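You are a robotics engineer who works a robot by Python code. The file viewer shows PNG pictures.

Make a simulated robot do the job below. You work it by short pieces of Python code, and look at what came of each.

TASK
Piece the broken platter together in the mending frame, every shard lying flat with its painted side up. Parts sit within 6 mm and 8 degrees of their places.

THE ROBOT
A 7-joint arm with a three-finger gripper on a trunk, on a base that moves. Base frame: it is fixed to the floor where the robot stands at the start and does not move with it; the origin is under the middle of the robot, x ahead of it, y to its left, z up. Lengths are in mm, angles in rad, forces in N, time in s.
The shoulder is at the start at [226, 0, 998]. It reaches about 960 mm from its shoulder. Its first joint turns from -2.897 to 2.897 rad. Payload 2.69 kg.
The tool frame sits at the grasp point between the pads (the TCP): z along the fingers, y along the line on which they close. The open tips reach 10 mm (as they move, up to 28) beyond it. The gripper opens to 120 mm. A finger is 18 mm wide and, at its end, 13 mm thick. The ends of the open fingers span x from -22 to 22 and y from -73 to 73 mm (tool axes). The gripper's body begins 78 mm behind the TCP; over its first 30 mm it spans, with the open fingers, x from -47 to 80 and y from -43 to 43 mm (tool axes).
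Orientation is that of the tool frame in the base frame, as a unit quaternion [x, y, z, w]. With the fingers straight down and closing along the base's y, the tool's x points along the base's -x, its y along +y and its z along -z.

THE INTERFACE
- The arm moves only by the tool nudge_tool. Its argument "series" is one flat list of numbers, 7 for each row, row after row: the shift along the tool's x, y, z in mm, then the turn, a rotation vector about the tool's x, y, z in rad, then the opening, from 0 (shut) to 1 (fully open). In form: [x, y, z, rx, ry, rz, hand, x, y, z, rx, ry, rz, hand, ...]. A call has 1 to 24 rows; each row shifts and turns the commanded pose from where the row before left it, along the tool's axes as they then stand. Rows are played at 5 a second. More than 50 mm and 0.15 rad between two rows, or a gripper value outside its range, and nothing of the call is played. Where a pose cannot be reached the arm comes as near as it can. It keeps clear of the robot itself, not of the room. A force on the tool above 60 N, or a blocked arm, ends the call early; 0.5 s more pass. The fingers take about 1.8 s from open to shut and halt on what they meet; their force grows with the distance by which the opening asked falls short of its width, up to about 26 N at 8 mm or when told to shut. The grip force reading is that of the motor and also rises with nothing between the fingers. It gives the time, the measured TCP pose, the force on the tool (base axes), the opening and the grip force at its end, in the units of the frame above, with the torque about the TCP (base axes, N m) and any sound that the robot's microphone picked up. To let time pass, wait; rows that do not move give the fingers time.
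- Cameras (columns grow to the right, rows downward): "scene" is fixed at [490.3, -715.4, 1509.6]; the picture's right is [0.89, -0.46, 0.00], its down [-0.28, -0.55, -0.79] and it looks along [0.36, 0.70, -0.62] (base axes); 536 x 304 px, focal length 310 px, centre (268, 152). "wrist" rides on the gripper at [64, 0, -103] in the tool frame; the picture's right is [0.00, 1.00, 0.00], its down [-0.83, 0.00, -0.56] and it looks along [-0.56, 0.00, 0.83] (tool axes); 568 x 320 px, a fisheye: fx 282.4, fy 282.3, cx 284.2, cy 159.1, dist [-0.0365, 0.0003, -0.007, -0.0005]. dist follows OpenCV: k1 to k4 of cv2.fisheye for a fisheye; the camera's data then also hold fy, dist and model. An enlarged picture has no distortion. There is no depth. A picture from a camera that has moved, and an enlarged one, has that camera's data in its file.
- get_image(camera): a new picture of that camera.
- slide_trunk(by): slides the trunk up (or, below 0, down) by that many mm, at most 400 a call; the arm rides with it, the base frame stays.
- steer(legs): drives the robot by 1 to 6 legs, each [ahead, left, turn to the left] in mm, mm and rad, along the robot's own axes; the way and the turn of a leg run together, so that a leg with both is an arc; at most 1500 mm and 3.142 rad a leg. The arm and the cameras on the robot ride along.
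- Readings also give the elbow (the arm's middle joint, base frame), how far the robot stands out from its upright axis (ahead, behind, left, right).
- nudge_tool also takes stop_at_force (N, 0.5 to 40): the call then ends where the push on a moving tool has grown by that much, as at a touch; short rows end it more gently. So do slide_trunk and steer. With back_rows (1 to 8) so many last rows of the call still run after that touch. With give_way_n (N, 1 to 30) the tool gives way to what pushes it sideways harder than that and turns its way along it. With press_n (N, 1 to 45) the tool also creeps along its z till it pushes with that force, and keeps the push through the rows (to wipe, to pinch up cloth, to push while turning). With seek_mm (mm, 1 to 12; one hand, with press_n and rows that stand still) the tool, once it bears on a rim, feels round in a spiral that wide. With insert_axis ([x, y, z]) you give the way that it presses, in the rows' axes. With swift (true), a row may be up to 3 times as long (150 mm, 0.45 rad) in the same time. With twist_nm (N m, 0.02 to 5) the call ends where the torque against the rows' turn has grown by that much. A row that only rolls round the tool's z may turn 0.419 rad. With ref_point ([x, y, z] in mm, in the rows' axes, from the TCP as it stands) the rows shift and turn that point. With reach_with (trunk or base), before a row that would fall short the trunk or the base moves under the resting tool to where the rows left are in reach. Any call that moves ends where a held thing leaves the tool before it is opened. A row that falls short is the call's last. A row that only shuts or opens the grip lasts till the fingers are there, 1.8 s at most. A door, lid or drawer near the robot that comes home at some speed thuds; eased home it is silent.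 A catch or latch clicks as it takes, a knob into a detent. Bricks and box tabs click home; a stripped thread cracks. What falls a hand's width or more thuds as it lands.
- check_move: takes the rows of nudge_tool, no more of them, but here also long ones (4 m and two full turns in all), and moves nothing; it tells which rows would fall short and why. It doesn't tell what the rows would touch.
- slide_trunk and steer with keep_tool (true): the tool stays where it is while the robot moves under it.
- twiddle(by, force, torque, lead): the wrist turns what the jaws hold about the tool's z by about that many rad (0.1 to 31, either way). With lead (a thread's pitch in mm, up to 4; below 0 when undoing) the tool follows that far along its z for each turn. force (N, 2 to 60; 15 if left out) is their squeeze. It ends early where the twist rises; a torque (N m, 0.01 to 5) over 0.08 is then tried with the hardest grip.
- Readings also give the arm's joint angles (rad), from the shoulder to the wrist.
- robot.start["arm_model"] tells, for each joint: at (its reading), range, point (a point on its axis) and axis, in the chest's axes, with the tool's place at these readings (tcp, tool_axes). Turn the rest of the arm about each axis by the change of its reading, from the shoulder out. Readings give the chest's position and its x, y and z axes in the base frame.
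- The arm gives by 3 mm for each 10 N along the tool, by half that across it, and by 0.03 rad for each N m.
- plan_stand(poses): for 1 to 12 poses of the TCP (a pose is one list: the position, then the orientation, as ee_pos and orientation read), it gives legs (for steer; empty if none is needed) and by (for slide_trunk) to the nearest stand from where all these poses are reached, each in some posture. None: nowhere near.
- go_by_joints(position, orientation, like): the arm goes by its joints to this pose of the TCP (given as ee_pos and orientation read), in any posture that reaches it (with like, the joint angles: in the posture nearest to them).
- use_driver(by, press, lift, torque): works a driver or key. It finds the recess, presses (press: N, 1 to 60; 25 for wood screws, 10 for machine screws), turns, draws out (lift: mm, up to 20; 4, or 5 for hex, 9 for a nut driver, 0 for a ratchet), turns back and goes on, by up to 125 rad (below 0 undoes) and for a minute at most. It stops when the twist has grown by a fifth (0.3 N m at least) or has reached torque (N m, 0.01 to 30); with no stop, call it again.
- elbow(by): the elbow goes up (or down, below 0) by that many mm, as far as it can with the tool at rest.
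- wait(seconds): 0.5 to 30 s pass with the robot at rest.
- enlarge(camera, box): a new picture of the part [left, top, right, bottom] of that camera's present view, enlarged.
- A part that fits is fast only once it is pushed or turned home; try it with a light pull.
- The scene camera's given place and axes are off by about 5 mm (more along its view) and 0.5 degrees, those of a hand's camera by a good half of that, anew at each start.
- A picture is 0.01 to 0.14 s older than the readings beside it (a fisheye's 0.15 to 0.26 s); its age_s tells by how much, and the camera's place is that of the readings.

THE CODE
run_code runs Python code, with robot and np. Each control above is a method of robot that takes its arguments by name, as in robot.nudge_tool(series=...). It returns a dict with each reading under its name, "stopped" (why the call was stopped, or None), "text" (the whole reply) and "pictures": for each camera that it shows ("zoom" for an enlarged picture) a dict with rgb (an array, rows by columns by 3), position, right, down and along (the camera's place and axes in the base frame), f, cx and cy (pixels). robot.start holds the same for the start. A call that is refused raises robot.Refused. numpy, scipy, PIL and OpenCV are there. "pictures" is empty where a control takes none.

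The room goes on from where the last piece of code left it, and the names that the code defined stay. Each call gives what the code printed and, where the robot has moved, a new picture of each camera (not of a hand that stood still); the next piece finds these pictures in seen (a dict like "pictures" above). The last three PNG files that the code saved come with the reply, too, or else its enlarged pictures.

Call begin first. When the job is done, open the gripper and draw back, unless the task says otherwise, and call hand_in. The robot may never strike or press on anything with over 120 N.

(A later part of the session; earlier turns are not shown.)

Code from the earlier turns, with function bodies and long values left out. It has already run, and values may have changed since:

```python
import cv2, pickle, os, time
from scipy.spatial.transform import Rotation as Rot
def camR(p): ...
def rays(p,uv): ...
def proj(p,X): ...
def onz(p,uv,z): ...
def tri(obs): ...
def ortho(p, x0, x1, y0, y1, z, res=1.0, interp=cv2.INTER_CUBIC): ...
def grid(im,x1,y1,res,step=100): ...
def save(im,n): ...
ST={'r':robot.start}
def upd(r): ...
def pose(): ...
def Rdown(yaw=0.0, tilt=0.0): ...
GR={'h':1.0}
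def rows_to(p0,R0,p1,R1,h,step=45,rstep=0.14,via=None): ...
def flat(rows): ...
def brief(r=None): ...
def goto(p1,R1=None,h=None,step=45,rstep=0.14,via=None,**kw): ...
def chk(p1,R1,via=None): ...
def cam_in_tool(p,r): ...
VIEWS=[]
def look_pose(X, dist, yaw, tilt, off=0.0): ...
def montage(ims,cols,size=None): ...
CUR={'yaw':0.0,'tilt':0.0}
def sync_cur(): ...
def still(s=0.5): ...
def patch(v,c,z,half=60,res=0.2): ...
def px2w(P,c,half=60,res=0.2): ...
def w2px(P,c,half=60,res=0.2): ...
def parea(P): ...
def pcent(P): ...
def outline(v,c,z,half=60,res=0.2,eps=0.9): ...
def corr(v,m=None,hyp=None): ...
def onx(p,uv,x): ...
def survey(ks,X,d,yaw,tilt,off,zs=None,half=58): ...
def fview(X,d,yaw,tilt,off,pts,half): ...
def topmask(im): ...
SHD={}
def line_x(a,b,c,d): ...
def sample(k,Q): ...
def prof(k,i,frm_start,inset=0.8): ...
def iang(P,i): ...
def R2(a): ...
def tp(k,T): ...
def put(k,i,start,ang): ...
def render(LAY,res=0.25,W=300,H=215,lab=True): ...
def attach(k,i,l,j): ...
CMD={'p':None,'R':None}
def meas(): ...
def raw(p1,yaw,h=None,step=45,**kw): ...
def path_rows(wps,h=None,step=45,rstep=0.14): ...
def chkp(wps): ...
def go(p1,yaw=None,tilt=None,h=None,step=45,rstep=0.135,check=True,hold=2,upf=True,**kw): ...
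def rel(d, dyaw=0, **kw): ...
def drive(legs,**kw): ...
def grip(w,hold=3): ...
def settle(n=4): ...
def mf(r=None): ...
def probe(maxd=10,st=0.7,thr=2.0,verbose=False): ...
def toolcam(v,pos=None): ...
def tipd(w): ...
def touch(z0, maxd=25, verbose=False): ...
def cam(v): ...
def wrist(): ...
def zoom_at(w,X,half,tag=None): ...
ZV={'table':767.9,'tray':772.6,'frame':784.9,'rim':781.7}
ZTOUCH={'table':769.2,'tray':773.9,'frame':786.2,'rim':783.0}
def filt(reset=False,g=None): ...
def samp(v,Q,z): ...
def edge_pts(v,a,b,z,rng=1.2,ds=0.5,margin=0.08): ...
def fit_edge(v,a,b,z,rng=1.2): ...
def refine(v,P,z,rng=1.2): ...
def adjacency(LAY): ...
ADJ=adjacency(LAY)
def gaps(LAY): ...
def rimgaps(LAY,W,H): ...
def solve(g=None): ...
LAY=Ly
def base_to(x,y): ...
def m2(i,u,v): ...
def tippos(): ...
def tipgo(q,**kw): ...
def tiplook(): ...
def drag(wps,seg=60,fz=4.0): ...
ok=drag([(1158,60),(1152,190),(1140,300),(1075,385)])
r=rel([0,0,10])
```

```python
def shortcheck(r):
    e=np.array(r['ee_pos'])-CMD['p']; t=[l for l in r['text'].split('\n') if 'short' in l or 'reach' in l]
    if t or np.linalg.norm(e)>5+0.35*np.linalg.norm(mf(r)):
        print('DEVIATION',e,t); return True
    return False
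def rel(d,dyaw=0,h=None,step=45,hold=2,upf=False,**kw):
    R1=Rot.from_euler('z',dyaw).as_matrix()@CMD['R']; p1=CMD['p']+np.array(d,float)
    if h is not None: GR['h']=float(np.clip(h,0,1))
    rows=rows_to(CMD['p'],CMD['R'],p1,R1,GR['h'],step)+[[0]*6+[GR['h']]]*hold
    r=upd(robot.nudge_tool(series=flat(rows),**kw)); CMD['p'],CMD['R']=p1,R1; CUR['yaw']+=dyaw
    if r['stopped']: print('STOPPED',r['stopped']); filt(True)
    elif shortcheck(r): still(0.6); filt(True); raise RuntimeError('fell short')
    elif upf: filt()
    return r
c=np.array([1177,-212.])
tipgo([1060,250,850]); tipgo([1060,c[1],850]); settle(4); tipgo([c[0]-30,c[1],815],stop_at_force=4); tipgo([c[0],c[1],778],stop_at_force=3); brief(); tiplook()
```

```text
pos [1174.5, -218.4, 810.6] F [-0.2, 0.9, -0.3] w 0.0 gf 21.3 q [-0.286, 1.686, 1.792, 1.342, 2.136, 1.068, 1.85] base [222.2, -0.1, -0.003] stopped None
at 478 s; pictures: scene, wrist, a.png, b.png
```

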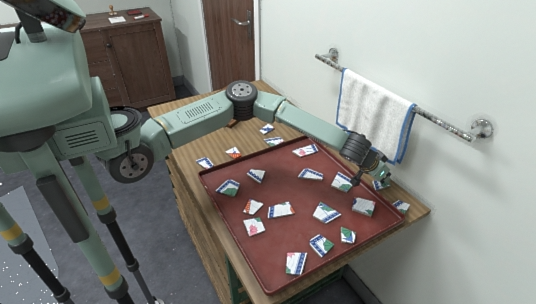

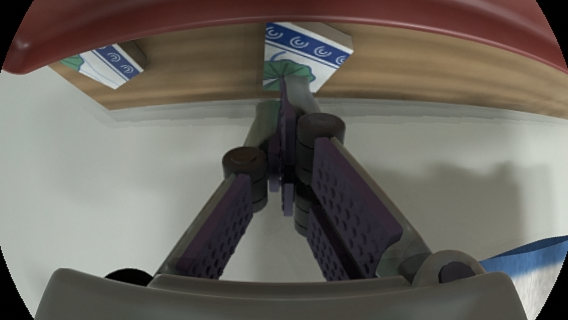

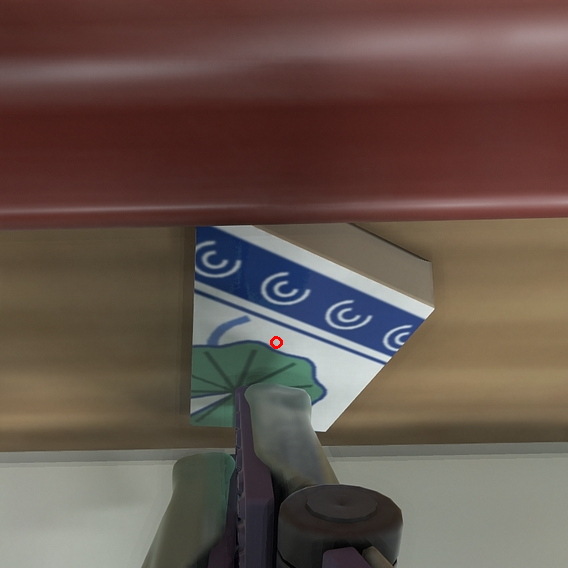

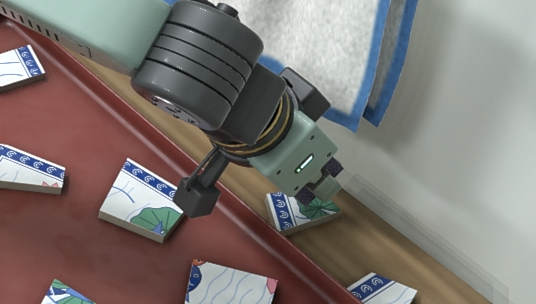

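```python
L=probe(14,0.7,3.6,True)
ok=drag([(1164,0),(1156,190),(1090,268)])
if ok:
    rel([0,0,30]); rel([0,0,45],upf=True)
    c=np.array([1164,-316.])
    tipgo([1060,200,850]); tipgo([1060,c[1],850]); settle(4); tipgo([c[0]-30,c[1],815],stop_at_force=4); tipgo([c[0],c[1],778],stop_at_force=3); brief()
tiplook()
```

```text
[(804.59, -0.43), (803.89, 0.18), (803.19, -0.4), (802.49, 0.9), (801.79, 2.08), (801.09, 4.01)]
[1173. -152.  767.] [-0.7 -1.3  3.4] | [1170.  -92.  767.] [ 0.2 -0.6  2.5] | [1166.  -32.  767.] [-0.2 -1.9  4.1] | [1164.    0.  767.] [ 0.5 -1.9  4.4] | [1161.   60.  767.] [-0.2 -1.4  4.5] | [1159.  120.  767.] [-0.2 -1.5  5. ] | [1156.  180.  767.] [ 0.1 -1.8  4.5] | [1156.  190.  767.] [ 0.8 -1.6  4.4] | [1117.  236.  767.] [ 1.1 -1.1  3.8] | [1090.  268.  767.] [ 0.7 -1.3  4.3] | pos [1163.0, -321.6, 811.3] F [0.4, -0.3, -0.1] w 0.0 gf 20.4 q [-0.038, 1.686, 1.792, 1.157, 2.107, 1.134, 1.824] base [222.2, -0.1, -0.003] stopped None
at 537 s; pictures: scene, wrist, a.png, b.png
```

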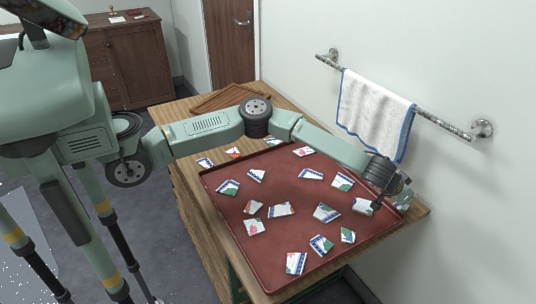

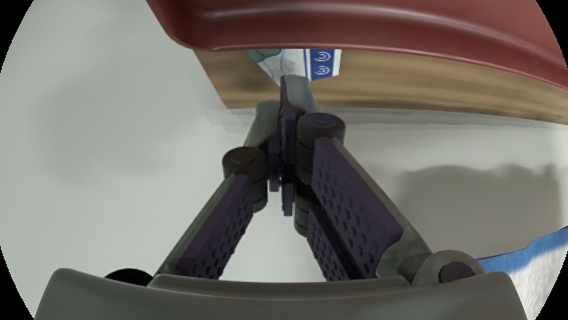

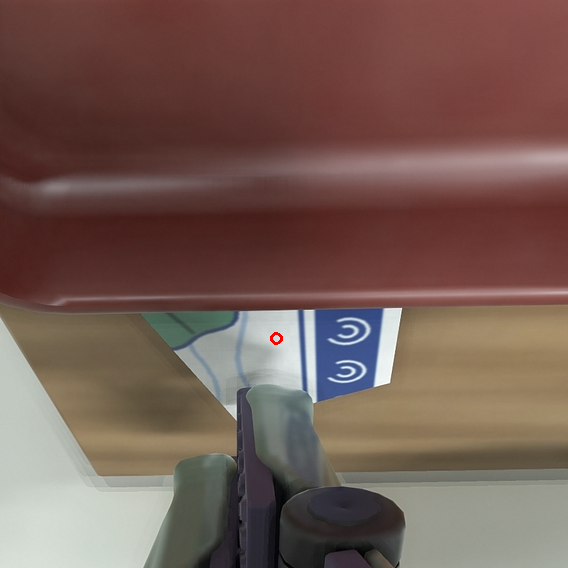

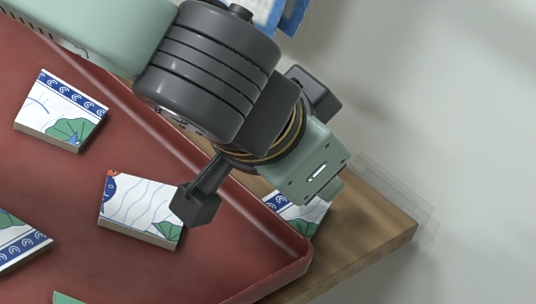

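```python
L=probe(14,0.7,3.6,True)
ok=drag([(1178,-305),(1176,-212),(1164,0),(1156,196),(1085,196)])
if ok:
    rel([0,0,30]); rel([0,0,45],upf=True)
    go([980,220,930],0.3,0,h=1); base_to(225,200)
    p,R=look_pose([1080,270,768],300,0.3,0,0.35); go(p,0.3,0); settle(4); brief()
    w=wrist(); save(grid(ortho(cam(w),900,1230,100,480,768,0.45),1230,480,0.45,50),'a.png')
```

```text
[(803.97, 0.52), (803.27, 0.52), (802.57, 0.3), (801.87, 0.45), (801.17, 2.63), (800.47, 4.2)]
[1178. -305.  767.] [-0.2  0.   4. ] | [1177. -245.  767.] [-0.2 -1.   4.7] | [1176. -212.  767.] [ 0.2 -2.   3.9] | [1173. -152.  767.] [ 0.2 -1.3  4.5] | [1169.  -92.  767.] [ 0.4 -1.   4. ] | [1166.  -32.  767.] [-0.  -1.5  4.2] | [1164.    0.  767.] [ 0.8 -1.8  4.4] | [1162.   60.  767.] [ 0.1 -1.8  4.2] | [1159.  120.  767.] [-0.4 -1.8  3.9] | [1157.  180.  767.] [ 0.2 -1.2  4.3] | [1156.  196.  767.] [-0.5 -1.3  3.9] | [1096.  196.  767.] [2.1 0.3 5.7] | [1085.  196.  767.] [ 1.7 -0.3  4.4] | pos [1075.5, 269.1, 956.6] F [0.1, -0.1, -0.2] w 120.1 gf 0.0 q [-0.677, 1.918, 1.569, 1.063, 1.265, 1.738, 2.429] base [224.5, 197.4, -0.004] stopped None
at 595 s; pictures: scene, wrist, a.png
```

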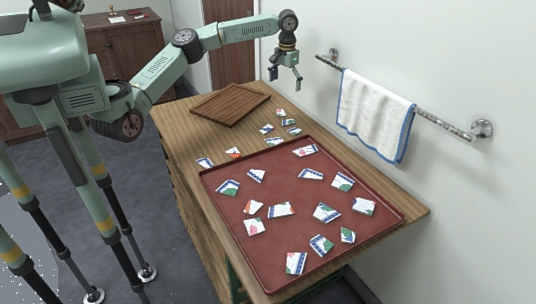

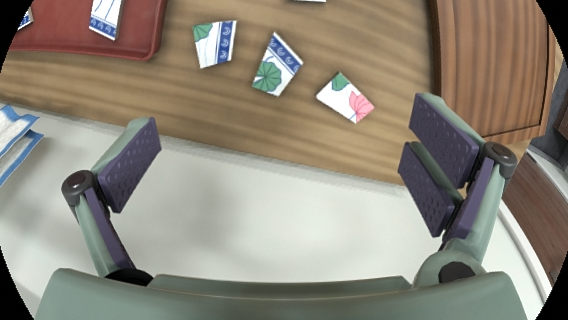

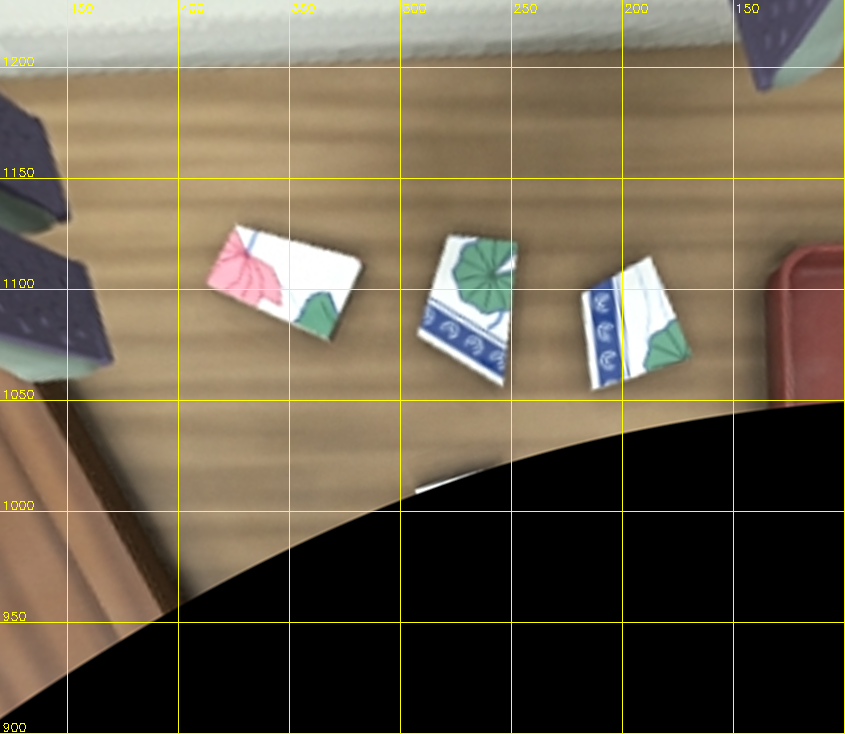

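```python
def fit_rigid(L,P):
    best=None
    for s in range(len(P)):
        Q=np.roll(P,-s,0); H=(L-L.mean(0)).T@(Q-Q.mean(0)); a=np.arctan2(H[0,1]-H[1,0],H[0,0]+H[1,1]); t=Q.mean(0)-R2(a)@L.mean(0)
        e=np.sqrt(((L@R2(a).T+t-Q)**2).sum(1).mean())
        if best is None or e<best[0]: best=(e,s,np.r_[t,a])
    return best
POS={k:np.r_[SHD[k]['c'],0.] for k in SHD}
for k in range(13): POS[k][0]+=9
ims=[]
for k,c in {17:(1103,350),18:(1093,267),19:(1083,197)}.items():
    v=zoom_at(w,[*c,768],48); P,d=outline(v,c,ZV['table']); P,q=refine(v,P,ZV['table'],1.0); ims.append(d)
    e,s,T=fit_rigid(SHD[k]['L'],P); P=np.roll(P,-s,0); print(k,e,T,np.linalg.norm(np.roll(P,-1,0)-P,axis=1),q)
    SHD[k].update(P=P,v=v,z=ZV['table'],c=pcent(P),L=P-pcent(P)); LAY[k]=LAY[k]-[0,0,T[2]]; POS[k]=np.r_[pcent(P),0]
    Q=np.array([np.random.dirichlet(np.ones(len(P))*0.4)@P for _ in range(2000)]); SHD[k]['wh']=np.percentile(sample(k,Q),88,axis=0)
save(np.hstack(ims),'a.png')
for g in (None,0):
    Ly,x,sd,mx=solve(g); print(g,x,sd,mx)
LAY=solve(None)[0]
G=gaps(LAY)
for a,g in zip(ADJ,G):
    if np.abs(g-0.4).max()>0.25: print(a[:4],g)
```

```text
17 0.07460641842463492 [1105.397  352.522    0.064] [60.52  38.879 59.293 29.148] [np.float64(0.67), np.float64(1.0), np.float64(1.0), np.float64(0.9)]
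18 0.0352990685658411 [1094.173  268.218   -0.007] [44.834 64.957 31.027 46.46 ] [np.float64(1.0), np.float64(1.0), np.float64(1.0), np.float64(0.97)]
19 0.2535526344792967 [1083.753  196.894   -0.006] [43.122 47.121 48.887 34.795] [np.float64(1.0), np.float64(0.84), np.float64(0.98), np.float64(1.0)]
None [279.039 195.205   0.472] 0.09763488397302514 0.5684724787020479
0 [276.762 194.04    1.   ] 0.10489014892916729 0.547811333780919
(3, 3, 9, 1) [ 1.04  -0.083]
at 595 s; pictures: a.png
```

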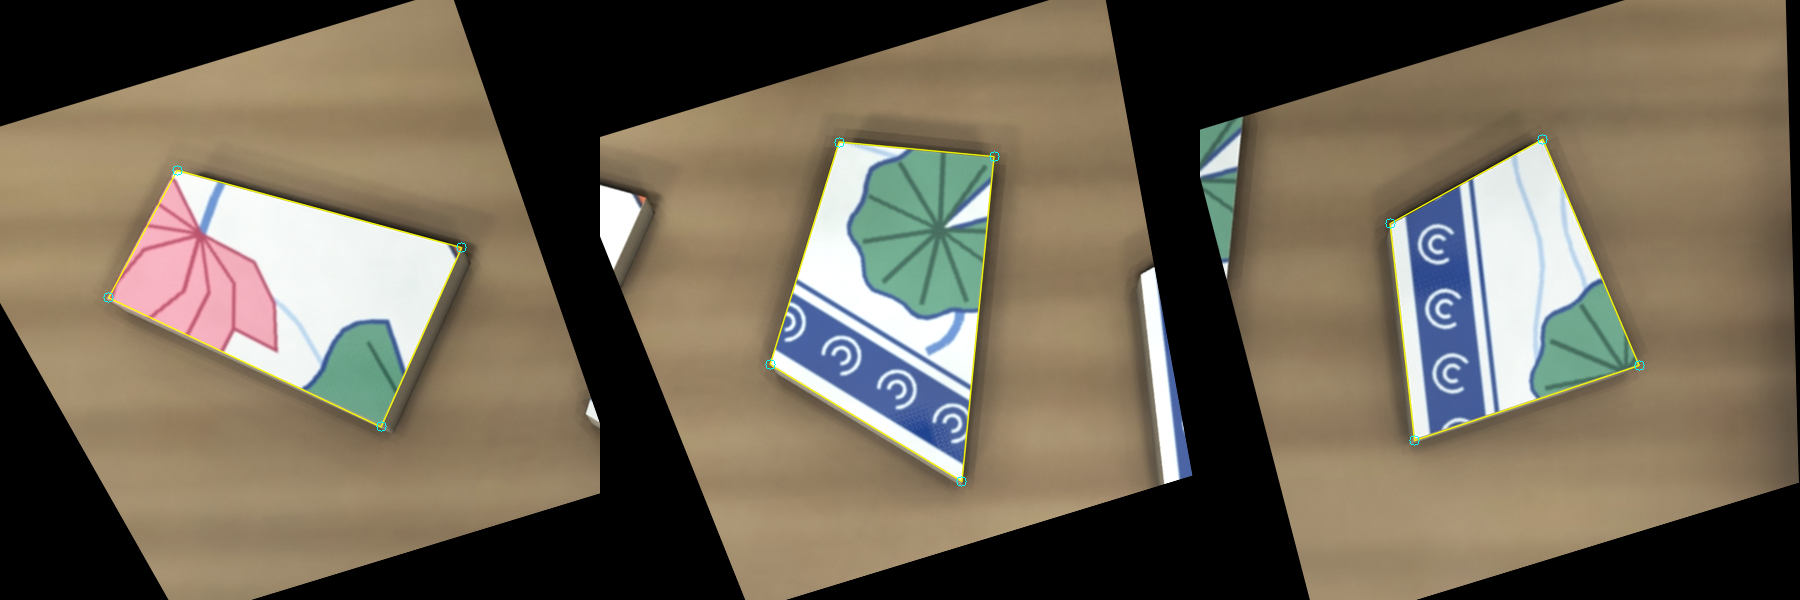

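```python
s=SHD[3]; P=s['P'].copy(); Po,_=outline(s['v'],s['c'],s['z']); e,sh,T=fit_rigid(s['L'],Po); Po=np.roll(Po,-sh,0)
t=(Po[0]-Po[3]); t/=np.linalg.norm(t); n=np.array([t[1],-t[0]]); a,b=Po[3]-0.1*n,Po[0]-0.1*n
P3=line_x(P[2],P[3],a,b); P0=line_x(a,b,P[0],P[1]); P[3],P[0]=P3,P0; s.update(P=P,c=pcent(P),L=P-pcent(P))
LAY,x,sd,mx=solve(None); print(x,sd,mx)
TIGHT,xt,_,_=solve(0.15); print(xt)
FW,FH=281.3,196.6
def sepd(P,Q):
    # separation of two convex CCW polygons (negative: overlap); P may be a batch [n,m,2]
    def nrm(A):
        d=np.roll(A,-1,-2)-A; d=d/np.linalg.norm(d,axis=-1,keepdims=True); return np.stack([d[...,1],-d[...,0]],-1)
    nP=nrm(P); nQ=nrm(Q)
    s1=(np.einsum('bik,jk->bij',nP,Q).min(2)-np.einsum('bik,bik->bi',nP,P)).max(1)
    s2=(np.einsum('jk,bik->bji',nQ,P).min(2)-(nQ*Q).sum(1)).max(1)
    return np.maximum(s1,s2)
gx=np.arange(-7,7.01,0.25); OFF=np.array([(a,b) for a in gx for b in gx if a*a+b*b<=49])
def tight(corner): return {k:T+[corner[0]*(FW-xt[0])/2,corner[1]*(FH-xt[1])/2,0] for k,T in TIGHT.items()}
for corner in [(-1,-1),(1,-1),(1,1),(-1,1)]:
    Ly=tight(corner); Pl={k:tp(k,Ly[k]) for k in Ly}; CL={}
    for k in Ly:
        B=Pl[k][None]+OFF[:,None]
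        CL[k]={'rim':np.minimum(FW/2-np.abs(B[...,0]).max(1),FH/2-np.abs(B[...,1]).max(1))}
        for l in Ly:
            if l!=k and sepd(Pl[k][None],Pl[l])[0]<9: CL[k][l]=sepd(B,Pl[l])
    memo={}
    def clr(k,S):
        key=(k,frozenset(l for l in CL[k] if l in S))
        if key not in memo: memo[key]=min(2.5,np.min([CL[k]['rim']]+[CL[k][l] for l in key[1]],0).max())
        return memo[key]
    # every piece must rest against what is already there: neighbours on the corner's side come first
    pre={k:set() for k in Ly}
    for k,i,l,j,f0,f1 in ADJ:
        P=Pl[k]; d=P[(i+1)%len(P)]-P[i]; n=np.array([d[1],-d[0]]); ax=int(abs(n[1])>abs(n[0]))
        if n[ax]*corner[ax]>0: pre[k].add(l)
        else: pre[l].add(k)
    beam={frozenset():(0,[])}
    for step in range(20):
        nb={}
        for S,(c,o) in beam.items():
            for k in Ly:
                if k in S or not pre[k]<=S: continue
                cc=c+1/max(clr(k,S),0.1)**3; S2=S|{k}
                if S2 not in nb or cc<nb[S2][0]: nb[S2]=(cc,o+[(k,round(float(clr(k,S)),1))])
        beam=nb
    print(corner,list(beam.values()))
```

```text
[279.238 195.212   0.484] 0.07102122843128747 0.21692806723277214
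[277.629 194.385   1.   ]
(-1, -1) [(np.float64(7.410024242050701), [(13, 2.5), (12, 2.5), (1, 2.5), (18, 2.5), (4, 2.5), (2, 2.5), (7, 2.5), (0, 0.8), (8, 2.5), (6, 2.5), (14, 2.5), (16, 2.5), (10, 2.5), (17, 2.5), (9, 2.5), (3, 2.5), (15, 0.9), (5, 1.0), (19, 1.0), (11, 0.9)])]
(1, -1) [(np.float64(2.2497225713827413), [(6, 2.5), (10, 2.5), (8, 2.5), (16, 2.5), (11, 2.2), (3, 2.5), (4, 2.5), (18, 2.5), (19, 2.2), (9, 2.5), (5, 1.8), (14, 2.5), (2, 2.5), (12, 2.5), (13, 1.7), (17, 2.5), (7, 2.5), (1, 1.5), (15, 2.3), (0, 1.3)])]
(1, 1) [(np.float64(9.18009322379554), [(11, 2.5), (19, 2.5), (3, 2.5), (5, 2.5), (9, 2.5), (10, 2.5), (6, 1.0), (15, 2.5), (0, 2.5), (16, 2.5), (8, 0.9), (17, 2.5), (7, 2.5), (1, 2.5), (14, 2.5), (2, 2.5), (4, 0.8), (18, 0.9), (12, 0.9), (13, 0.9)])]
(-1, 1) [(np.float64(2.203774085893415), [(0, 2.5), (1, 2.5), (7, 2.5), (13, 2.5), (12, 2.5), (15, 2.5), (17, 2.5), (2, 2.5), (5, 2.5), (14, 2.5), (9, 2.5), (18, 2.5), (4, 2.5), (19, 2.5), (3, 2.5), (11, 1.4), (16, 2.5), (8, 2.5), (10, 1.5), (6, 1.3)])]
at 595 s; pictures: none, as the robot has not moved
```

```python
ORDER=[0,1,7,13,12,15,17,2,5,14,9,18,4,19,3,11,16,8,10,6]
TGT=tight((-1,1))
def lowest(Q,x0,x1,sgn):
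    # extreme point of polygon in the strip; returns y, x, edge slope angle
    c=[]
    for i in range(len(Q)):
        a,b=Q[i],Q[(i+1)%len(Q)]
        if x0<=a[0]<=x1: c.append((sgn*a[1],a[0],None))
        for x in (x0,x1):
            if (a[0]-x)*(b[0]-x)<0: c.append((sgn*(a[1]+(b[1]-a[1])*(x-a[0])/(b[0]-a[0])),x,np.degrees(np.arctan((b[1]-a[1])/(b[0]-a[0])))))
    return max(c,key=lambda t:t[0]) if c else None
def grasps(k):
    L=SHD[k]['L']; out=[]
    for i in range(len(L)):
        a,b=L[i],L[(i+1)%len(L)]; ln=np.linalg.norm(b-a)
        if ln<24: continue
        t=(b-a)/ln; n=np.array([t[1],-t[0]]); psi=np.arctan2(-n[0],n[1])   # hand angle in the shard's frame
        Q=L@R2(psi); top=Q[i][1]; e0,e1=sorted([Q[i][0],Q[(i+1)%len(L)][0]]); best=None
        for x0 in np.arange(-16,16.1,1):
            lo,hi=max(e0,x0-22),min(e1,x0+22)
            if lo>x0-9 or hi<x0+9: continue
            c=lowest(Q,x0-9,x0+9,-1); y,xc,al=-c[0],c[1],c[2]; wd=top-y
            vert=al is None; al=0 if vert else al
            if vert: 
                if abs(xc-x0)>5: continue
            xf=xc-np.tan(np.radians(al/2))*wd      # where a bisecting force line meets the pair
            marg=min(xc-lo,hi-xc,xf-lo,hi-xf)
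            cost=(al/12)**2+(xc/12)**2+max(0,12-marg)**2/20+max(0,wd-62)**2/80+(1.5 if vert else 0)+(x0/25)**2
            if best is None or cost<best['cost']: best=dict(cost=cost,i=i,psi=psi,x0=x0,w=wd,al=al,xc=xc,marg=marg,vert=vert,o=R2(psi)@np.array([x0,(top+y)/2]))
        if best: out.append(best)
    return sorted(out,key=lambda g:g['cost'])
FA=np.radians(29.9)
for k in ORDER:
    print(k,' | '.join('e%d c%.1f w%.0f a%.0f%s xc%.0f m%.0f pick%.1f plA%.1f'%(g['i'],g['cost'],g['w'],g['al'],'V'*g['vert'],g['xc'],g['marg'],(POS[k][2]+g['psi']+.6)%(2*np.pi)-.6,(FA+TGT[k][2]+g['psi']+.6)%(2*np.pi)-.6) for g in grasps(k)[:4]))
```

```text
0 e4 c0.7 w65 a1 xc6 m12 pick2.3 plA3.9 | e6 c3.9 w64 a14 xc-1 m5 pick5.2 plA0.5 | e3 c5.0 w66 a0V xc-20 m16 pick0.5 plA2.1 | e5 c8.4 w57 a-21 xc-3 m2 pick4.0 plA5.6
1 e3 c1.5 w57 a0V xc3 m19 pick4.0 plA4.2 | e2 c1.9 w52 a0V xc-8 m17 pick1.9 plA2.1 | e1 c12.5 w58 a17 xc-6 m-2 pick0.6 plA0.8 | e0 c15.6 w42 a-34 xc-7 m0 pick5.7 plA-0.5
7 e2 c1.5 w37 a12 xc-1 m9 pick3.9 plA5.6 | e0 c1.5 w38 a-12 xc1 m9 pick0.9 plA2.7 | e3 c2.1 w47 a0V xc-9 m17 pick5.3 plA0.8 | e1 c3.6 w44 a-17 xc2 m6 pick2.5 plA4.2
13 e0 c2.0 w37 a14 xc-1 m9 pick4.8 plA2.1 | e5 c2.0 w37 a-14 xc1 m9 pick1.9 plA5.5 | e4 c3.6 w74 a0V xc-7 m13 pick0.1 plA3.7 | e6 c3.7 w72 a0V xc6 m9 pick3.8 plA1.1
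12 e2 c0.1 w42 a1 xc-2 m13 pick3.1 plA2.3 | e0 c0.1 w42 a-1 xc2 m13 pick-0.0 plA5.5 | e1 c15.1 w95 a0V xc6 m16 pick1.8 plA1.1 | e3 c16.2 w96 a0V xc-7 m18 pick4.5 plA3.7
15 e1 c0.2 w62 a-3 xc2 m11 pick1.7 plA2.5 | e3 c0.3 w62 a3 xc2 m11 pick4.8 plA5.6 | e0 c4.0 w52 a0V xc-18 m17 pick-0.2 plA0.5 | e2 c6.0 w45 a-21 xc-1 m5 pick3.3 plA4.0
17 e1 c0.3 w60 a-4 xc2 m11 pick2.7 plA2.5 | e0 c0.9 w35 a9 xc-2 m10 pick1.1 plA0.9 | e2 c0.9 w35 a-9 xc2 m10 pick4.4 plA4.2 | e3 c1.1 w60 a4 xc-8 m9 pick-0.5 plA5.5
2 e3 c0.3 w53 a5 xc-2 m11 pick5.4 plA4.1 | e1 c0.6 w53 a-5 xc6 m10 pick2.3 plA1.1 | e0 c4.6 w41 a-19 xc0 m6 pick0.8 plA-0.5 | e2 c4.6 w41 a19 xc0 m6 pick3.6 plA2.3
5 e1 c0.6 w62 a6 xc-2 m10 pick2.6 plA5.4 | e3 c0.6 w62 a-6 xc2 m10 pick-0.5 plA2.4 | e0 c1.9 w45 a-12 xc1 m8 pick1.0 plA3.9 | e2 c1.9 w45 a12 xc-1 m8 pick3.9 plA0.5
14 e2 c0.4 w56 a5 xc-2 m11 pick3.3 plA4.1 | e0 c0.4 w56 a-5 xc2 m11 pick0.2 plA1.1 | e1 c2.8 w40 a-15 xc1 m8 pick1.8 plA2.7 | e3 c2.8 w40 a15 xc-1 m8 pick4.7 plA5.6
9 e1 c0.5 w56 a6 xc-2 m10 pick2.2 plA5.4 | e3 c0.5 w56 a-6 xc2 m10 pick5.5 plA2.4 | e0 c0.6 w62 a-6 xc2 m10 pick0.7 plA4.0 | e2 c0.6 w62 a6 xc-2 m10 pick3.8 plA0.7
18 e3 c1.4 w37 a12 xc-1 m9 pick-0.3 plA2.3 | e1 c1.4 w37 a-12 xc1 m9 pick3.0 plA-0.6 | e0 c1.6 w59 a0V xc-3 m17 pick1.0 plA3.7 | e2 c13.8 w59 a-26 xc5 m-1 pick4.6 plA1.0
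4 e3 c0.8 w44 a-8 xc2 m10 pick-0.1 plA2.5 | e1 c0.8 w44 a8 xc-2 m10 pick2.9 plA5.6 | e0 c6.1 w80 a0V xc-8 m16 pick1.0 plA3.7 | e2 c9.0 w84 a0V xc15 m11 pick4.6 plA1.0
19 e1 c1.5 w46 a11 xc-1 m9 pick1.9 plA2.3 | e3 c1.7 w46 a-11 xc6 m9 pick5.2 plA5.6 | e2 c3.3 w41 a-17 xc0 m7 pick3.5 plA4.0 | e0 c3.3 w42 a17 xc-2 m7 pick0.1 plA0.5
3 e0 c0.1 w48 a-2 xc2 m12 pick1.5 plA4.0 | e2 c0.1 w48 a2 xc-2 m12 pick4.6 plA0.8 | e1 c1.9 w55 a-11 xc1 m8 pick3.1 plA5.6 | e3 c1.9 w55 a11 xc-1 m8 pick-0.2 plA2.3
11 e4 c1.2 w46 a-8 xc9 m10 pick2.5 plA2.5 | e3 c4.1 w76 a0V xc-2 m10 pick0.5 plA0.5 | e6 c6.6 w41 a23 xc2 m5 pick5.2 plA5.2 | e5 c21.8 w78 a-18 xc9 m-6 pick4.0 plA4.0
16 e3 c0.2 w62 a-4 xc2 m11 pick5.0 plA2.4 | e1 c0.7 w62 a4 xc-8 m10 pick1.8 plA5.5 | e2 c1.2 w37 a10 xc-1 m10 pick3.4 plA0.8 | e0 c1.2 w37 a-10 xc1 m10 pick0.5 plA4.2
8 e1 c0.3 w59 a-4 xc2 m11 pick2.0 plA2.4 | e3 c0.3 w59 a4 xc-2 m11 pick5.1 plA5.5 | e0 c5.1 w73 a0V xc17 m17 pick0.6 plA1.0 | e2 c5.2 w73 a0V xc-17 m17 pick3.2 plA3.7
10 e2 c1.3 w61 a9 xc-1 m8 pick3.6 plA3.8 | e0 c1.3 w61 a-9 xc1 m8 pick0.6 plA0.8 | e1 c4.1 w65 a-14 xc-1 m5 pick2.1 plA2.3 | e3 c4.1 w65 a14 xc1 m5 pick5.0 plA5.2
6 e5 c0.9 w55 a5 xc6 m11 pick3.4 plA0.7 | e0 c2.7 w54 a10 xc0 m6 pick0.1 plA3.7 | e6 c3.0 w50 a-14 xc1 m7 pick5.1 plA2.3 | e4 c3.1 w51 a14 xc-4 m7 pick1.7 plA5.2
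at 595 s; pictures: none, as the robot has not moved
```

```python
RES=0.25
def mk_tpl(k):
    s=SHD[k]; L=s['L']; lo=L.min(0)-2; hi=L.max(0)+2
    X,Y=np.meshgrid(np.arange(lo[0],hi[0],RES),np.arange(lo[1],hi[1],RES)); Q=np.stack([X,Y],-1)
    d=np.roll(L,-1,0)-L; n=np.stack([d[:,1],-d[:,0]],1); n/=np.linalg.norm(n,axis=1)[:,None]
    ins=((n*L).sum(1)-Q@n.T).min(-1)
    s['Q']=Q; s['ins']=ins; s['tpl']=np.log(np.nan_to_num(samp(s['v'],Q+s['c'],s['z']))/s['wh']*220+25).astype(np.float32)
for k in SHD: mk_tpl(k)
def hp(l,m,s1,s2):
    m=m.astype(np.float32); out=0
    for s,sg in ((s1,1),(s2,-1)):
        out=out+sg*cv2.GaussianBlur(l*m[...,None],(0,0),s/RES)/(cv2.GaussianBlur(m,(0,0),s/RES)[...,None]+1e-4)
    return out
def hull_mask(v,pts,m,dil=0):
    uv=proj(v,pts); uv=np.clip(uv,-5000,5000); cv2.fillConvexPoly(m,cv2.convexHull(np.round(uv).astype(np.int32)),1)
def occl(v,w,held=None):
    m=np.zeros(v['rgb'].shape[:2],np.uint8); tz=tipd(w); kz=tz-42
    for sg,xr in ((-1,11),(1,24)):
        A=[(x,sg*y,z) for x in (-xr,xr) for y,z in ((w/2-1,tz+.5),(w/2+14,tz+.5),(w/2-1,kz),(w/2+20,kz))]
        B=[(x,sg*y,z) for x in (-xr-1,xr+1) for y,z in ((w/2-1,kz+4),(w/2+22,kz+4),(12,-72),(44,-72))]
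        for Pp in (A,B): hull_mask(v,np.array(Pp)@v['Rt'].T+v['tcp'],m)
    if held is not None:
        k,T,z=held; P=tp(k,T); P=P+(P-T[:2])/np.linalg.norm(P-T[:2],axis=1)[:,None]*2.5
        hull_mask(v,np.vstack([np.c_[P,np.full(len(P),z)],np.c_[P,np.full(len(P),z-9)]]),m)
    return m
def apply(x,T,o):
    return np.r_[R2(x[2])@(T[:2]-o)+o+x[:2],T[2]+x[2]]
def register(v,items,z,occ=None,free=4,sched=(1.6,1.6,1.0,1.0,0.6,0.6,0.35,0.35,0.35),zprior=None,dbg=False):
    # items {k:T}; common correction x=(dx,dy,dtheta,dz,tiltx,tilty)
    o=np.mean([T[:2] for T in items.values()],0); x=np.zeros(6); img=v['rgb'].astype(np.float32); c=v['position']
    for s1 in sched:
        H=np.zeros((6,6)); b=np.zeros(6); info={}
        for k,T0 in items.items():
            s=SHD[k]; T=apply(x,T0,o); Wp=s['Q']@R2(T[2]).T+T[:2]; d=Wp-(o+x[:2]); Z=z+x[3]+d@x[4:6]
            uv=proj(v,np.dstack([Wp,Z])).astype(np.float32)
            m=(s['ins']>0.8)&(uv[...,0]>1)&(uv[...,1]>1)&(uv[...,0]<img.shape[1]-2)&(uv[...,1]<img.shape[0]-2)
            if occ is not None: m&=cv2.remap(occ,uv[...,0],uv[...,1],cv2.INTER_NEAREST)==0
            if m.sum()*RES**2<60: continue
            l=np.log(cv2.remap(img,uv[...,0],uv[...,1],cv2.INTER_LINEAR)+25)
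            A=hp(l,m,s1,s1*2.5+0.6); B=hp(s['tpl'],m,s1,s1*2.5+0.6); mm=cv2.erode(m.astype(np.uint8),np.ones((3,3),np.uint8))>0
            mf_=mm.astype(np.float32); bl=lambda u: cv2.GaussianBlur(u.sum(2)*mf_,(0,0),3/RES)
            ab,aa,bb=bl(A*B),bl(A*A),bl(B*B)
            gain=np.clip(np.sqrt((aa+1e-4)/(bb+1e-4)),0.4,1.6); ncc=ab/np.sqrt((aa+1e-4)*(bb+1e-4))
            wt=(np.clip(ncc,0.15,1)**(1 if s1>0.9 else 3))[mm]
            B=B*gain[...,None]; gy,gx_=np.gradient((A+B)/2,RES,axis=(0,1))
            g=np.stack([gx_[mm],gy[mm]],-1)@R2(T[2]).T; r=(A-B)[mm]
            dd=d[mm]; e=(Wp[mm]-c[:2])/(c[2]-Z[mm])[:,None]
            gz=np.einsum('ncx,nx->nc',g,e)
            J=np.stack([g[...,0],g[...,1],-g[...,0]*dd[:,1:2]+g[...,1]*dd[:,0:1],gz,gz*dd[:,0:1],gz*dd[:,1:2]],-1)
            Jw=(J*wt[:,None,None]).reshape(-1,6); H+=Jw.T@J.reshape(-1,6); b+=Jw.T@r.ravel()
            info[k]=(round(float((A*B)[mm].sum()/np.sqrt((A*A)[mm].sum()*(B*B)[mm].sum())),2),int(mm.sum()*RES**2))
        n=3 if s1>0.9 else free
        if not info: return None
        dx=-np.linalg.solve(H[:n,:n]+1e-6*np.eye(n),b[:n]); x[:n]+=dx
    out=dict(x=x,o=o,T={k:apply(x,T,o) for k,T in items.items()},z=z+x[3],info=info,last=float(np.abs(dx[:2]).max()),sd=np.sqrt(np.diag(np.linalg.inv(H[:3,:3]+1e-9*np.eye(3)))))
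    return out
t=time.time()
for v0 in VIEWS[24:57:2]:
    k=v0['tag'][1]; v=cam(v0); occ=occl(v,120)
    r=register(v,{k:np.r_[SHD[k]['c'],0]},772.6,occ,6)
    print(v0['tag'],r['x'],r['info'],round(r['last'],3),r['sd'])
print(time.time()-t)
```

```text
('c6', 2) [-0.539  0.301  0.     0.066 -0.001 -0.002] {2: (1.0, 1879)} 0.0 [0.024 0.028 0.001]
('c6', 4) [-0.502  0.442  0.     0.349  0.002  0.   ] {4: (1.0, 2545)} 0.0 [0.019 0.034 0.001]
('c7', 3) [ 0.225  0.798  0.001 -0.37   0.005  0.002] {3: (1.0, 2385)} 0.0 [0.031 0.031 0.002]
('c8', 2) [ 1.022  0.234  0.001 -0.752 -0.002 -0.   ] {2: (1.0, 1879)} 0.0 [0.026 0.032 0.001]
('c8', 4) [ 1.047  0.345  0.001 -0.425  0.002 -0.   ] {4: (1.0, 2015)} 0.0 [0.02  0.042 0.001]
('c9', 3) [-0.964  1.26   0.002 -0.674  0.002 -0.001] {3: (1.0, 2385)} 0.0 [0.037 0.037 0.002]
('c10', 2) [ 0.208  1.101  0.001 -0.04  -0.006 -0.002] {2: (0.73, 1879)} 0.001 [0.071 0.09  0.004]
('c10', 4) [ 0.268  1.249  0.     0.315  0.    -0.012] {4: (1.0, 1576)} 0.0 [0.022 0.043 0.001]
('c11', 3) [-0.717  0.653  0.002 -1.019 -0.007 -0.001] {3: (0.99, 2385)} 0.0 [0.031 0.031 0.002]
('c12', 2) [ 0.848  0.879  0.    -0.079 -0.002 -0.003] {2: (1.0, 1879)} 0.0 [0.025 0.029 0.001]
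('c12', 4) [ 0.973  0.822 -0.001  0.023 -0.001 -0.003] {4: (1.0, 3011)} 0.0 [0.018 0.029 0.001]
('c13', 3) [-0.115  0.498  0.001 -0.442  0.002 -0.001] {3: (1.0, 1940)} 0.0 [0.038 0.039 0.002]
('c14', 2) [-0.783  1.092  0.002 -1.015 -0.004  0.002] {2: (1.0, 1879)} 0.0 [0.027 0.035 0.002]
('c14', 4) [-0.67   1.313  0.002 -1.056 -0.002  0.002] {4: (0.99, 3011)} 0.001 [0.02  0.028 0.001]
('c15', 3) [-0.832  0.194  0.002 -2.116 -0.001 -0.   ] {3: (1.0, 2385)} 0.0 [0.033 0.033 0.002]
('c16', 2) [-0.366  0.314  0.002 -0.587 -0.    -0.001] {2: (1.0, 1879)} 0.0 [0.024 0.028 0.001]
('c16', 4) [-0.267  0.497  0.002 -0.563 -0.     0.002] {4: (1.0, 3011)} 0.0 [0.018 0.027 0.001]
12.413910865783691
at 595 s; pictures: none, as the robot has not moved
```

```python
def shoulder():
    r=ST['r']; return (np.array(r['chest position'])+100*np.array(r['chest axes'][0]))[:2]
def stand(p,force=False):
    d=np.array(p[:2])-shoulder(); dist=np.linalg.norm(d); az=np.arctan2(d[1],d[0])
    if not force and 400<dist<655 and abs(az)<0.45: return
    # tuck the hand in, high, then drive
    s=shoulder(); cur=CMD['p']
    if cur[2]<880: go([cur[0],cur[1],885])
    go([s[0]+470,s[1],905],float(np.clip(CUR['yaw'],0,4.4)),0)
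    base_to(float(np.clip(p[0]-226-500,20,225)),float(np.clip(p[1],-200,500)))
def branch(yaw,p):
    d=np.array(p[:2])-shoulder(); c=2.2+np.arctan2(d[1],d[0])
    y=yaw+2*np.pi*np.round((c-yaw)/(2*np.pi)); return y,c-y
def hand2d(v=None):
    p,R=(CMD['p'],CMD['R']) if v is None else (v['tcp'],v['Rt'])
    return np.r_[p[:2],np.arctan2(-R[0,1],R[1,1])]
def wrap(a): return (a+np.pi)%(2*np.pi)-np.pi
def overlay(v,items,z,col=(255,255,0),im=None):
    im=v['rgb'].copy() if im is None else im
    for k,T in items.items():
        P=tp(k,T); cv2.polylines(im,[np.round(proj(v,np.c_[P,np.full(len(P),z)])*16).astype(np.int32)],True,col,1,cv2.LINE_AA,4)
    return im
def coarse(v,k,T,z,occ,rng=12,angs=(0,)):
    s=SHD[k]; best=None; m=s['ins']>1; B=hp(s['tpl'],m,0.8,4)*m[...,None]; B=cv2.resize(B,None,fx=.5,fy=.5,interpolation=cv2.INTER_AREA); n=int(rng/RES)//2*2
    Q0=s['Q'][0,0]; X,Y=np.meshgrid(Q0[0]+(np.arange(m.shape[1]+2*n)-n)*RES,Q0[1]+(np.arange(m.shape[0]+2*n)-n)*RES)
    for a in angs:
        Wp=np.stack([X,Y],-1)@R2(T[2]+a).T+T[:2]; uv=proj(v,np.dstack([Wp,np.full(X.shape,z)])).astype(np.float32)
        l=np.log(cv2.remap(v['rgb'].astype(np.float32),uv[...,0],uv[...,1],cv2.INTER_LINEAR,borderMode=cv2.BORDER_REPLICATE)+25)
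        A=cv2.resize(hp(l,np.ones(X.shape,bool),0.8,4),None,fx=.5,fy=.5,interpolation=cv2.INTER_AREA)
        cc=cv2.matchTemplate(A,B,cv2.TM_CCORR_NORMED,mask=cv2.resize((s['ins']>2.5).astype(np.float32),(B.shape[1],B.shape[0]),interpolation=cv2.INTER_NEAREST)); _,mx,_,loc=cv2.minMaxLoc(np.nan_to_num(cc))
        if best is None or mx>best[0]: best=(mx,np.r_[T[:2]+R2(T[2]+a)@((np.array(loc)*2-n)*RES),T[2]+a])
    return best[1]
def see_shard(k,rng=0,free=4):
    z=ZV[SHD[k]['on']]; w=wrist(); v=zoom_at(w,[*POS[k][:2],z],np.linalg.norm(SHD[k]['L'],axis=1).max()+3+rng*0.6); occ=occl(v,ST['r']['gripper_width'])
    T=POS[k] if not rng else coarse(v,k,POS[k],z,occ,rng,(-.06,-.03,0,.03,.06))
    r=register(v,{k:T},z,occ,free); assert r and r['info'][k][0]>0.7,r
    return v,r
def pads(v,w,im,z=None):
    for x0,x1,sg in ((-9,9,-1),(4,22,1),(-22,-4,1)):
        Pp=np.array([(x0,sg*w/2,tipd(w)),(x1,sg*w/2,tipd(w)),(x1,sg*(w/2+13),tipd(w)),(x0,sg*(w/2+13),tipd(w))])@v['Rt'].T+v['tcp']
        if z is not None: Pp[:,2]=z
        cv2.polylines(im,[np.round(proj(v,Pp)).astype(np.int32)],True,(0,255,255),1)
    return im
def approach(k,g):
    zt=ZTOUCH[SHD[k]['on']]; T=POS[k]; p=T[:2]+R2(T[2])@g['o']
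    stand(p); yaw,q7=branch(T[2]+g['psi'],p); print('yaw',round(yaw,2),'q7 guess',round(q7,2))
    if CMD['p'][2]<860: go([*CMD['p'][:2],870])
    go([*p,875],yaw,0,h=min(120,g['w']+30)/120); go([*p,zt+28+40]); settle(2)
    v,r=see_shard(k,12); POS[k]=r['T'][k]; T=POS[k]; p=T[:2]+R2(T[2])@g['o']; yaw=yaw+wrap(T[2]+g['psi']-yaw)
    print('seen',T,r['z'],r['info'])
    go([*p,zt+28+12],yaw,0,step=20); settle(2)
    v,r=see_shard(k); POS[k]=r['T'][k]; print('seen',POS[k],r['z'],r['info'],'q7',ST['r']['joint angles'][6])
    save(pads(v,g['w']+10,overlay(v,r['T'],r['z']),r['z']),'a.png')
    return v,r
k=0; g=grasps(0)[0]; v,r=approach(k,g)
```

```text
yaw 2.33 q7 guess -0.13
seen [713.068   4.138  -0.01 ] 772.838818307847 {0: (0.96, 3240)}
seen [713.072   3.608  -0.009] 772.1478937076852 {0: (0.96, 3240)} q7 -0.106
at 607 s; pictures: scene, wrist, a.png
```

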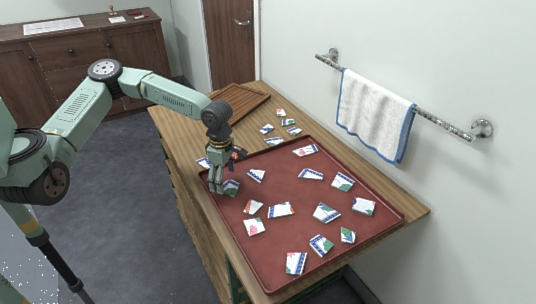

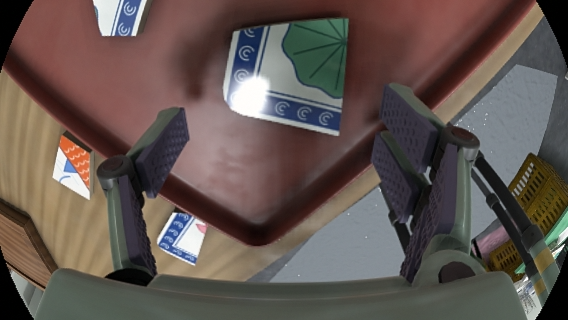

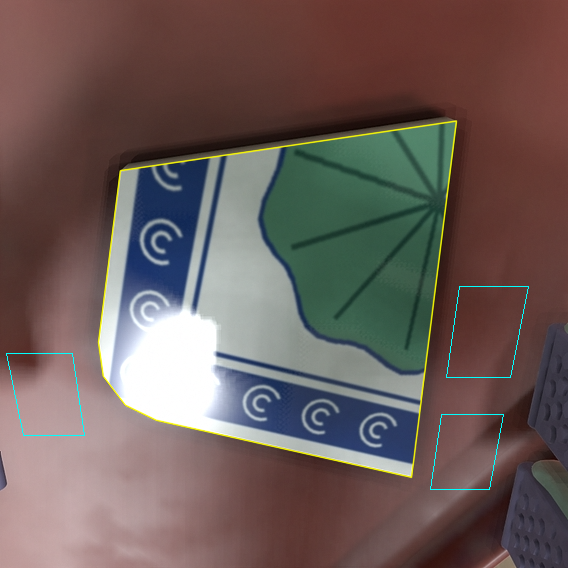

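```python
def shift_grasp(g,dx):
    g=dict(g); g['o']=g['o']+R2(g['psi'])@np.array([dx,0]); g['x0']+=dx; return g
g=shift_grasp(g,-5)
T=POS[k]; p=T[:2]+R2(T[2])@g['o']; yaw=CUR['yaw']
print([p+R2(yaw)@np.array([x,g['w']/2+4+13]) for x in (-22,22)])
w=cam(wrist()); save(grid(ortho(w,600,760,-100,100,775,0.25),760,100,0.25,20),'b.png')
def top_touch(z0):
    rel([0,0,z0+tipd(GR['h']*120)-CMD['p'][2]])
    L=probe(5,0.4,1.6); assert L[-1][1]>1.6,L
    z1=L[-1][0]+min(L[-1][1]*0.3,0.7); rel([0,0,3]); return z1-tipd(GR['h']*120)
rel([*(p-CMD['p'][:2]),0]); grip(40,5)
zt=top_touch(775.5); print(zt)
v,r=see_shard(k); print(r['z'],v['tcp'][2]-CMD['p'][2],r['info'], 'vision: tcp above top',v['tcp'][2]-r['z'],'touch:',CMD['p'][2]-zt)
save(pads(v,g['w']+8,overlay(v,r['T'],r['z']),r['z']),'a.png')
```

```text
[array([687.532, -36.315]), array([657.676,  -3.995])]
774.5141538461539
772.60720808456 -0.18637202704553602 {0: (0.92, 2468)} vision: tcp above top 31.860266042240596 touch: 30.139692307692258
at 618 s; pictures: scene, wrist, b.png, a.png
```

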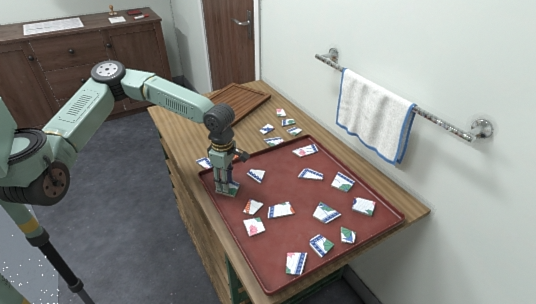

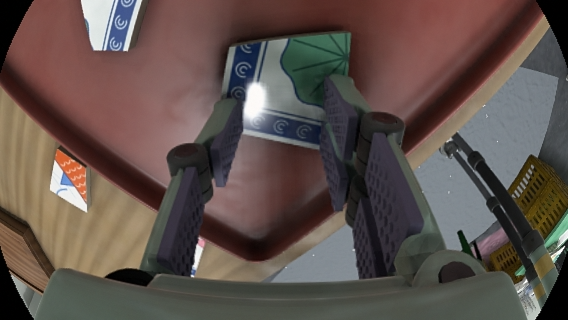

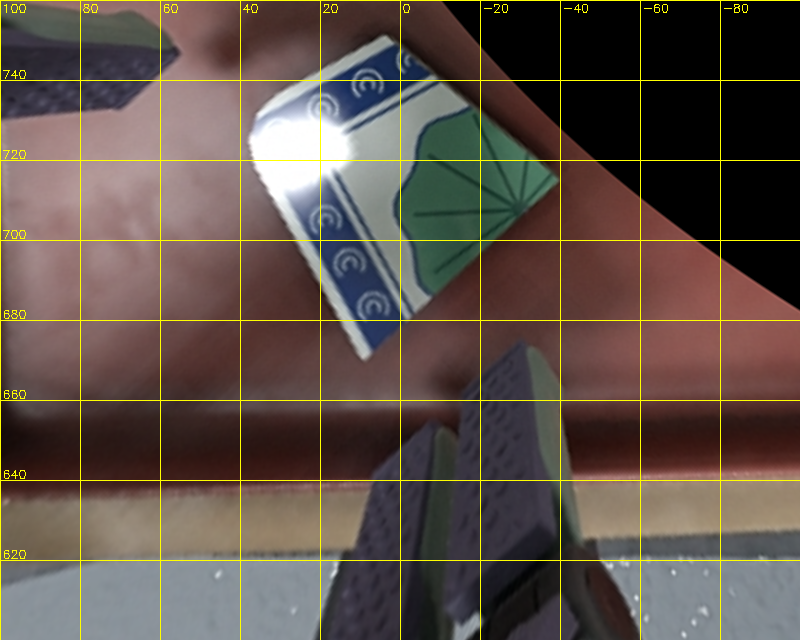

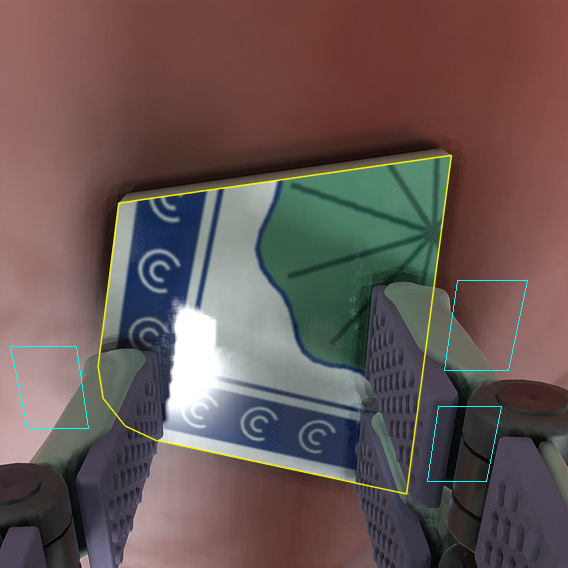

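```python
def see_held(k,Th,zh,free=6):
    # Th: pose in hand frame, zh: top below the TCP
    w=wrist(); c=cam(w); Hd=hand2d(c); T=np.r_[Hd[:2]+R2(Hd[2])@Th[:2],Hd[2]+Th[2]]; z=c['tcp'][2]-zh
    v=zoom_at(w,[*T[:2],z],np.linalg.norm(SHD[k]['L'],axis=1).max()+4); occ=occl(v,ST['r']['gripper_width'])
    r=register(v,{k:T},z,occ,free); T=r['T'][k]
    return v,r,np.r_[R2(-Hd[2])@(T[:2]-Hd[:2]),wrap(T[2]-Hd[2])],c['tcp'][2]-r['z']
D=3.5
grip(g['w']+8,5)
rel([0,0,zt-D+tipd(g['w'])-CMD['p'][2]],step=2,hold=4); print(mf())
Th=np.r_[-R2(-g['psi'])@g['o'],-g['psi']]; zh=tipd(g['w'])-D+1.7
v,r,Th,zh=see_held(k,Th,zh); print(Th,zh,r['x'][4:],r['info'])
grip(g['w']-4,6); brief(); print(mf())
v,r,Th,zh=see_held(k,Th,zh); print(Th,zh,r['x'][4:],r['info'])
rel([0,0,12],step=3,hold=5); brief(); print(mf())
v,r,Th,zh=see_held(k,Th,zh); print(Th,zh,r['x'][4:],r['info'])
still(5)
v,r,Th,zh=see_held(k,Th,zh); print(Th,zh,r['x'][4:],r['info'])
save(overlay(v,r['T'],r['z']),'a.png')
```

```text
[-0.28  0.34  0.05]
[-10.408   3.78   -2.327] 25.273780152517134 [ 0.001 -0.001] {0: (0.96, 3240)}
pos [710.3, 14.3, 797.8] F [-0.7, 0.8, 0.4] w 64.6 gf 10.9 q [-0.969, 1.826, 1.66, 1.934, 1.36, 1.401, -0.117] base [16.8, 15.2, -0.005] stopped None
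[ 0.11 -0.28  0.21]
[-10.432   3.49   -2.329] 25.413490957824934 [ 0.001 -0.001] {0: (0.96, 3198)}
pos [708.9, 14.3, 811.8] F [-0.2, -0.5, -0.7] w 64.6 gf 10.5 q [-0.972, 1.84, 1.639, 1.932, 1.339, 1.417, -0.112] base [16.8, 15.2, -0.005] stopped None
[-0.43  0.01 -0.86]
[-10.433   3.473  -2.329] 25.43008097258428 [ 0.001 -0.001] {0: (0.96, 3194)}
[-10.433   3.474  -2.329] 25.430754365127882 [ 0.001 -0.001] {0: (0.96, 3194)}
at 630 s; pictures: scene, wrist, a.png
```

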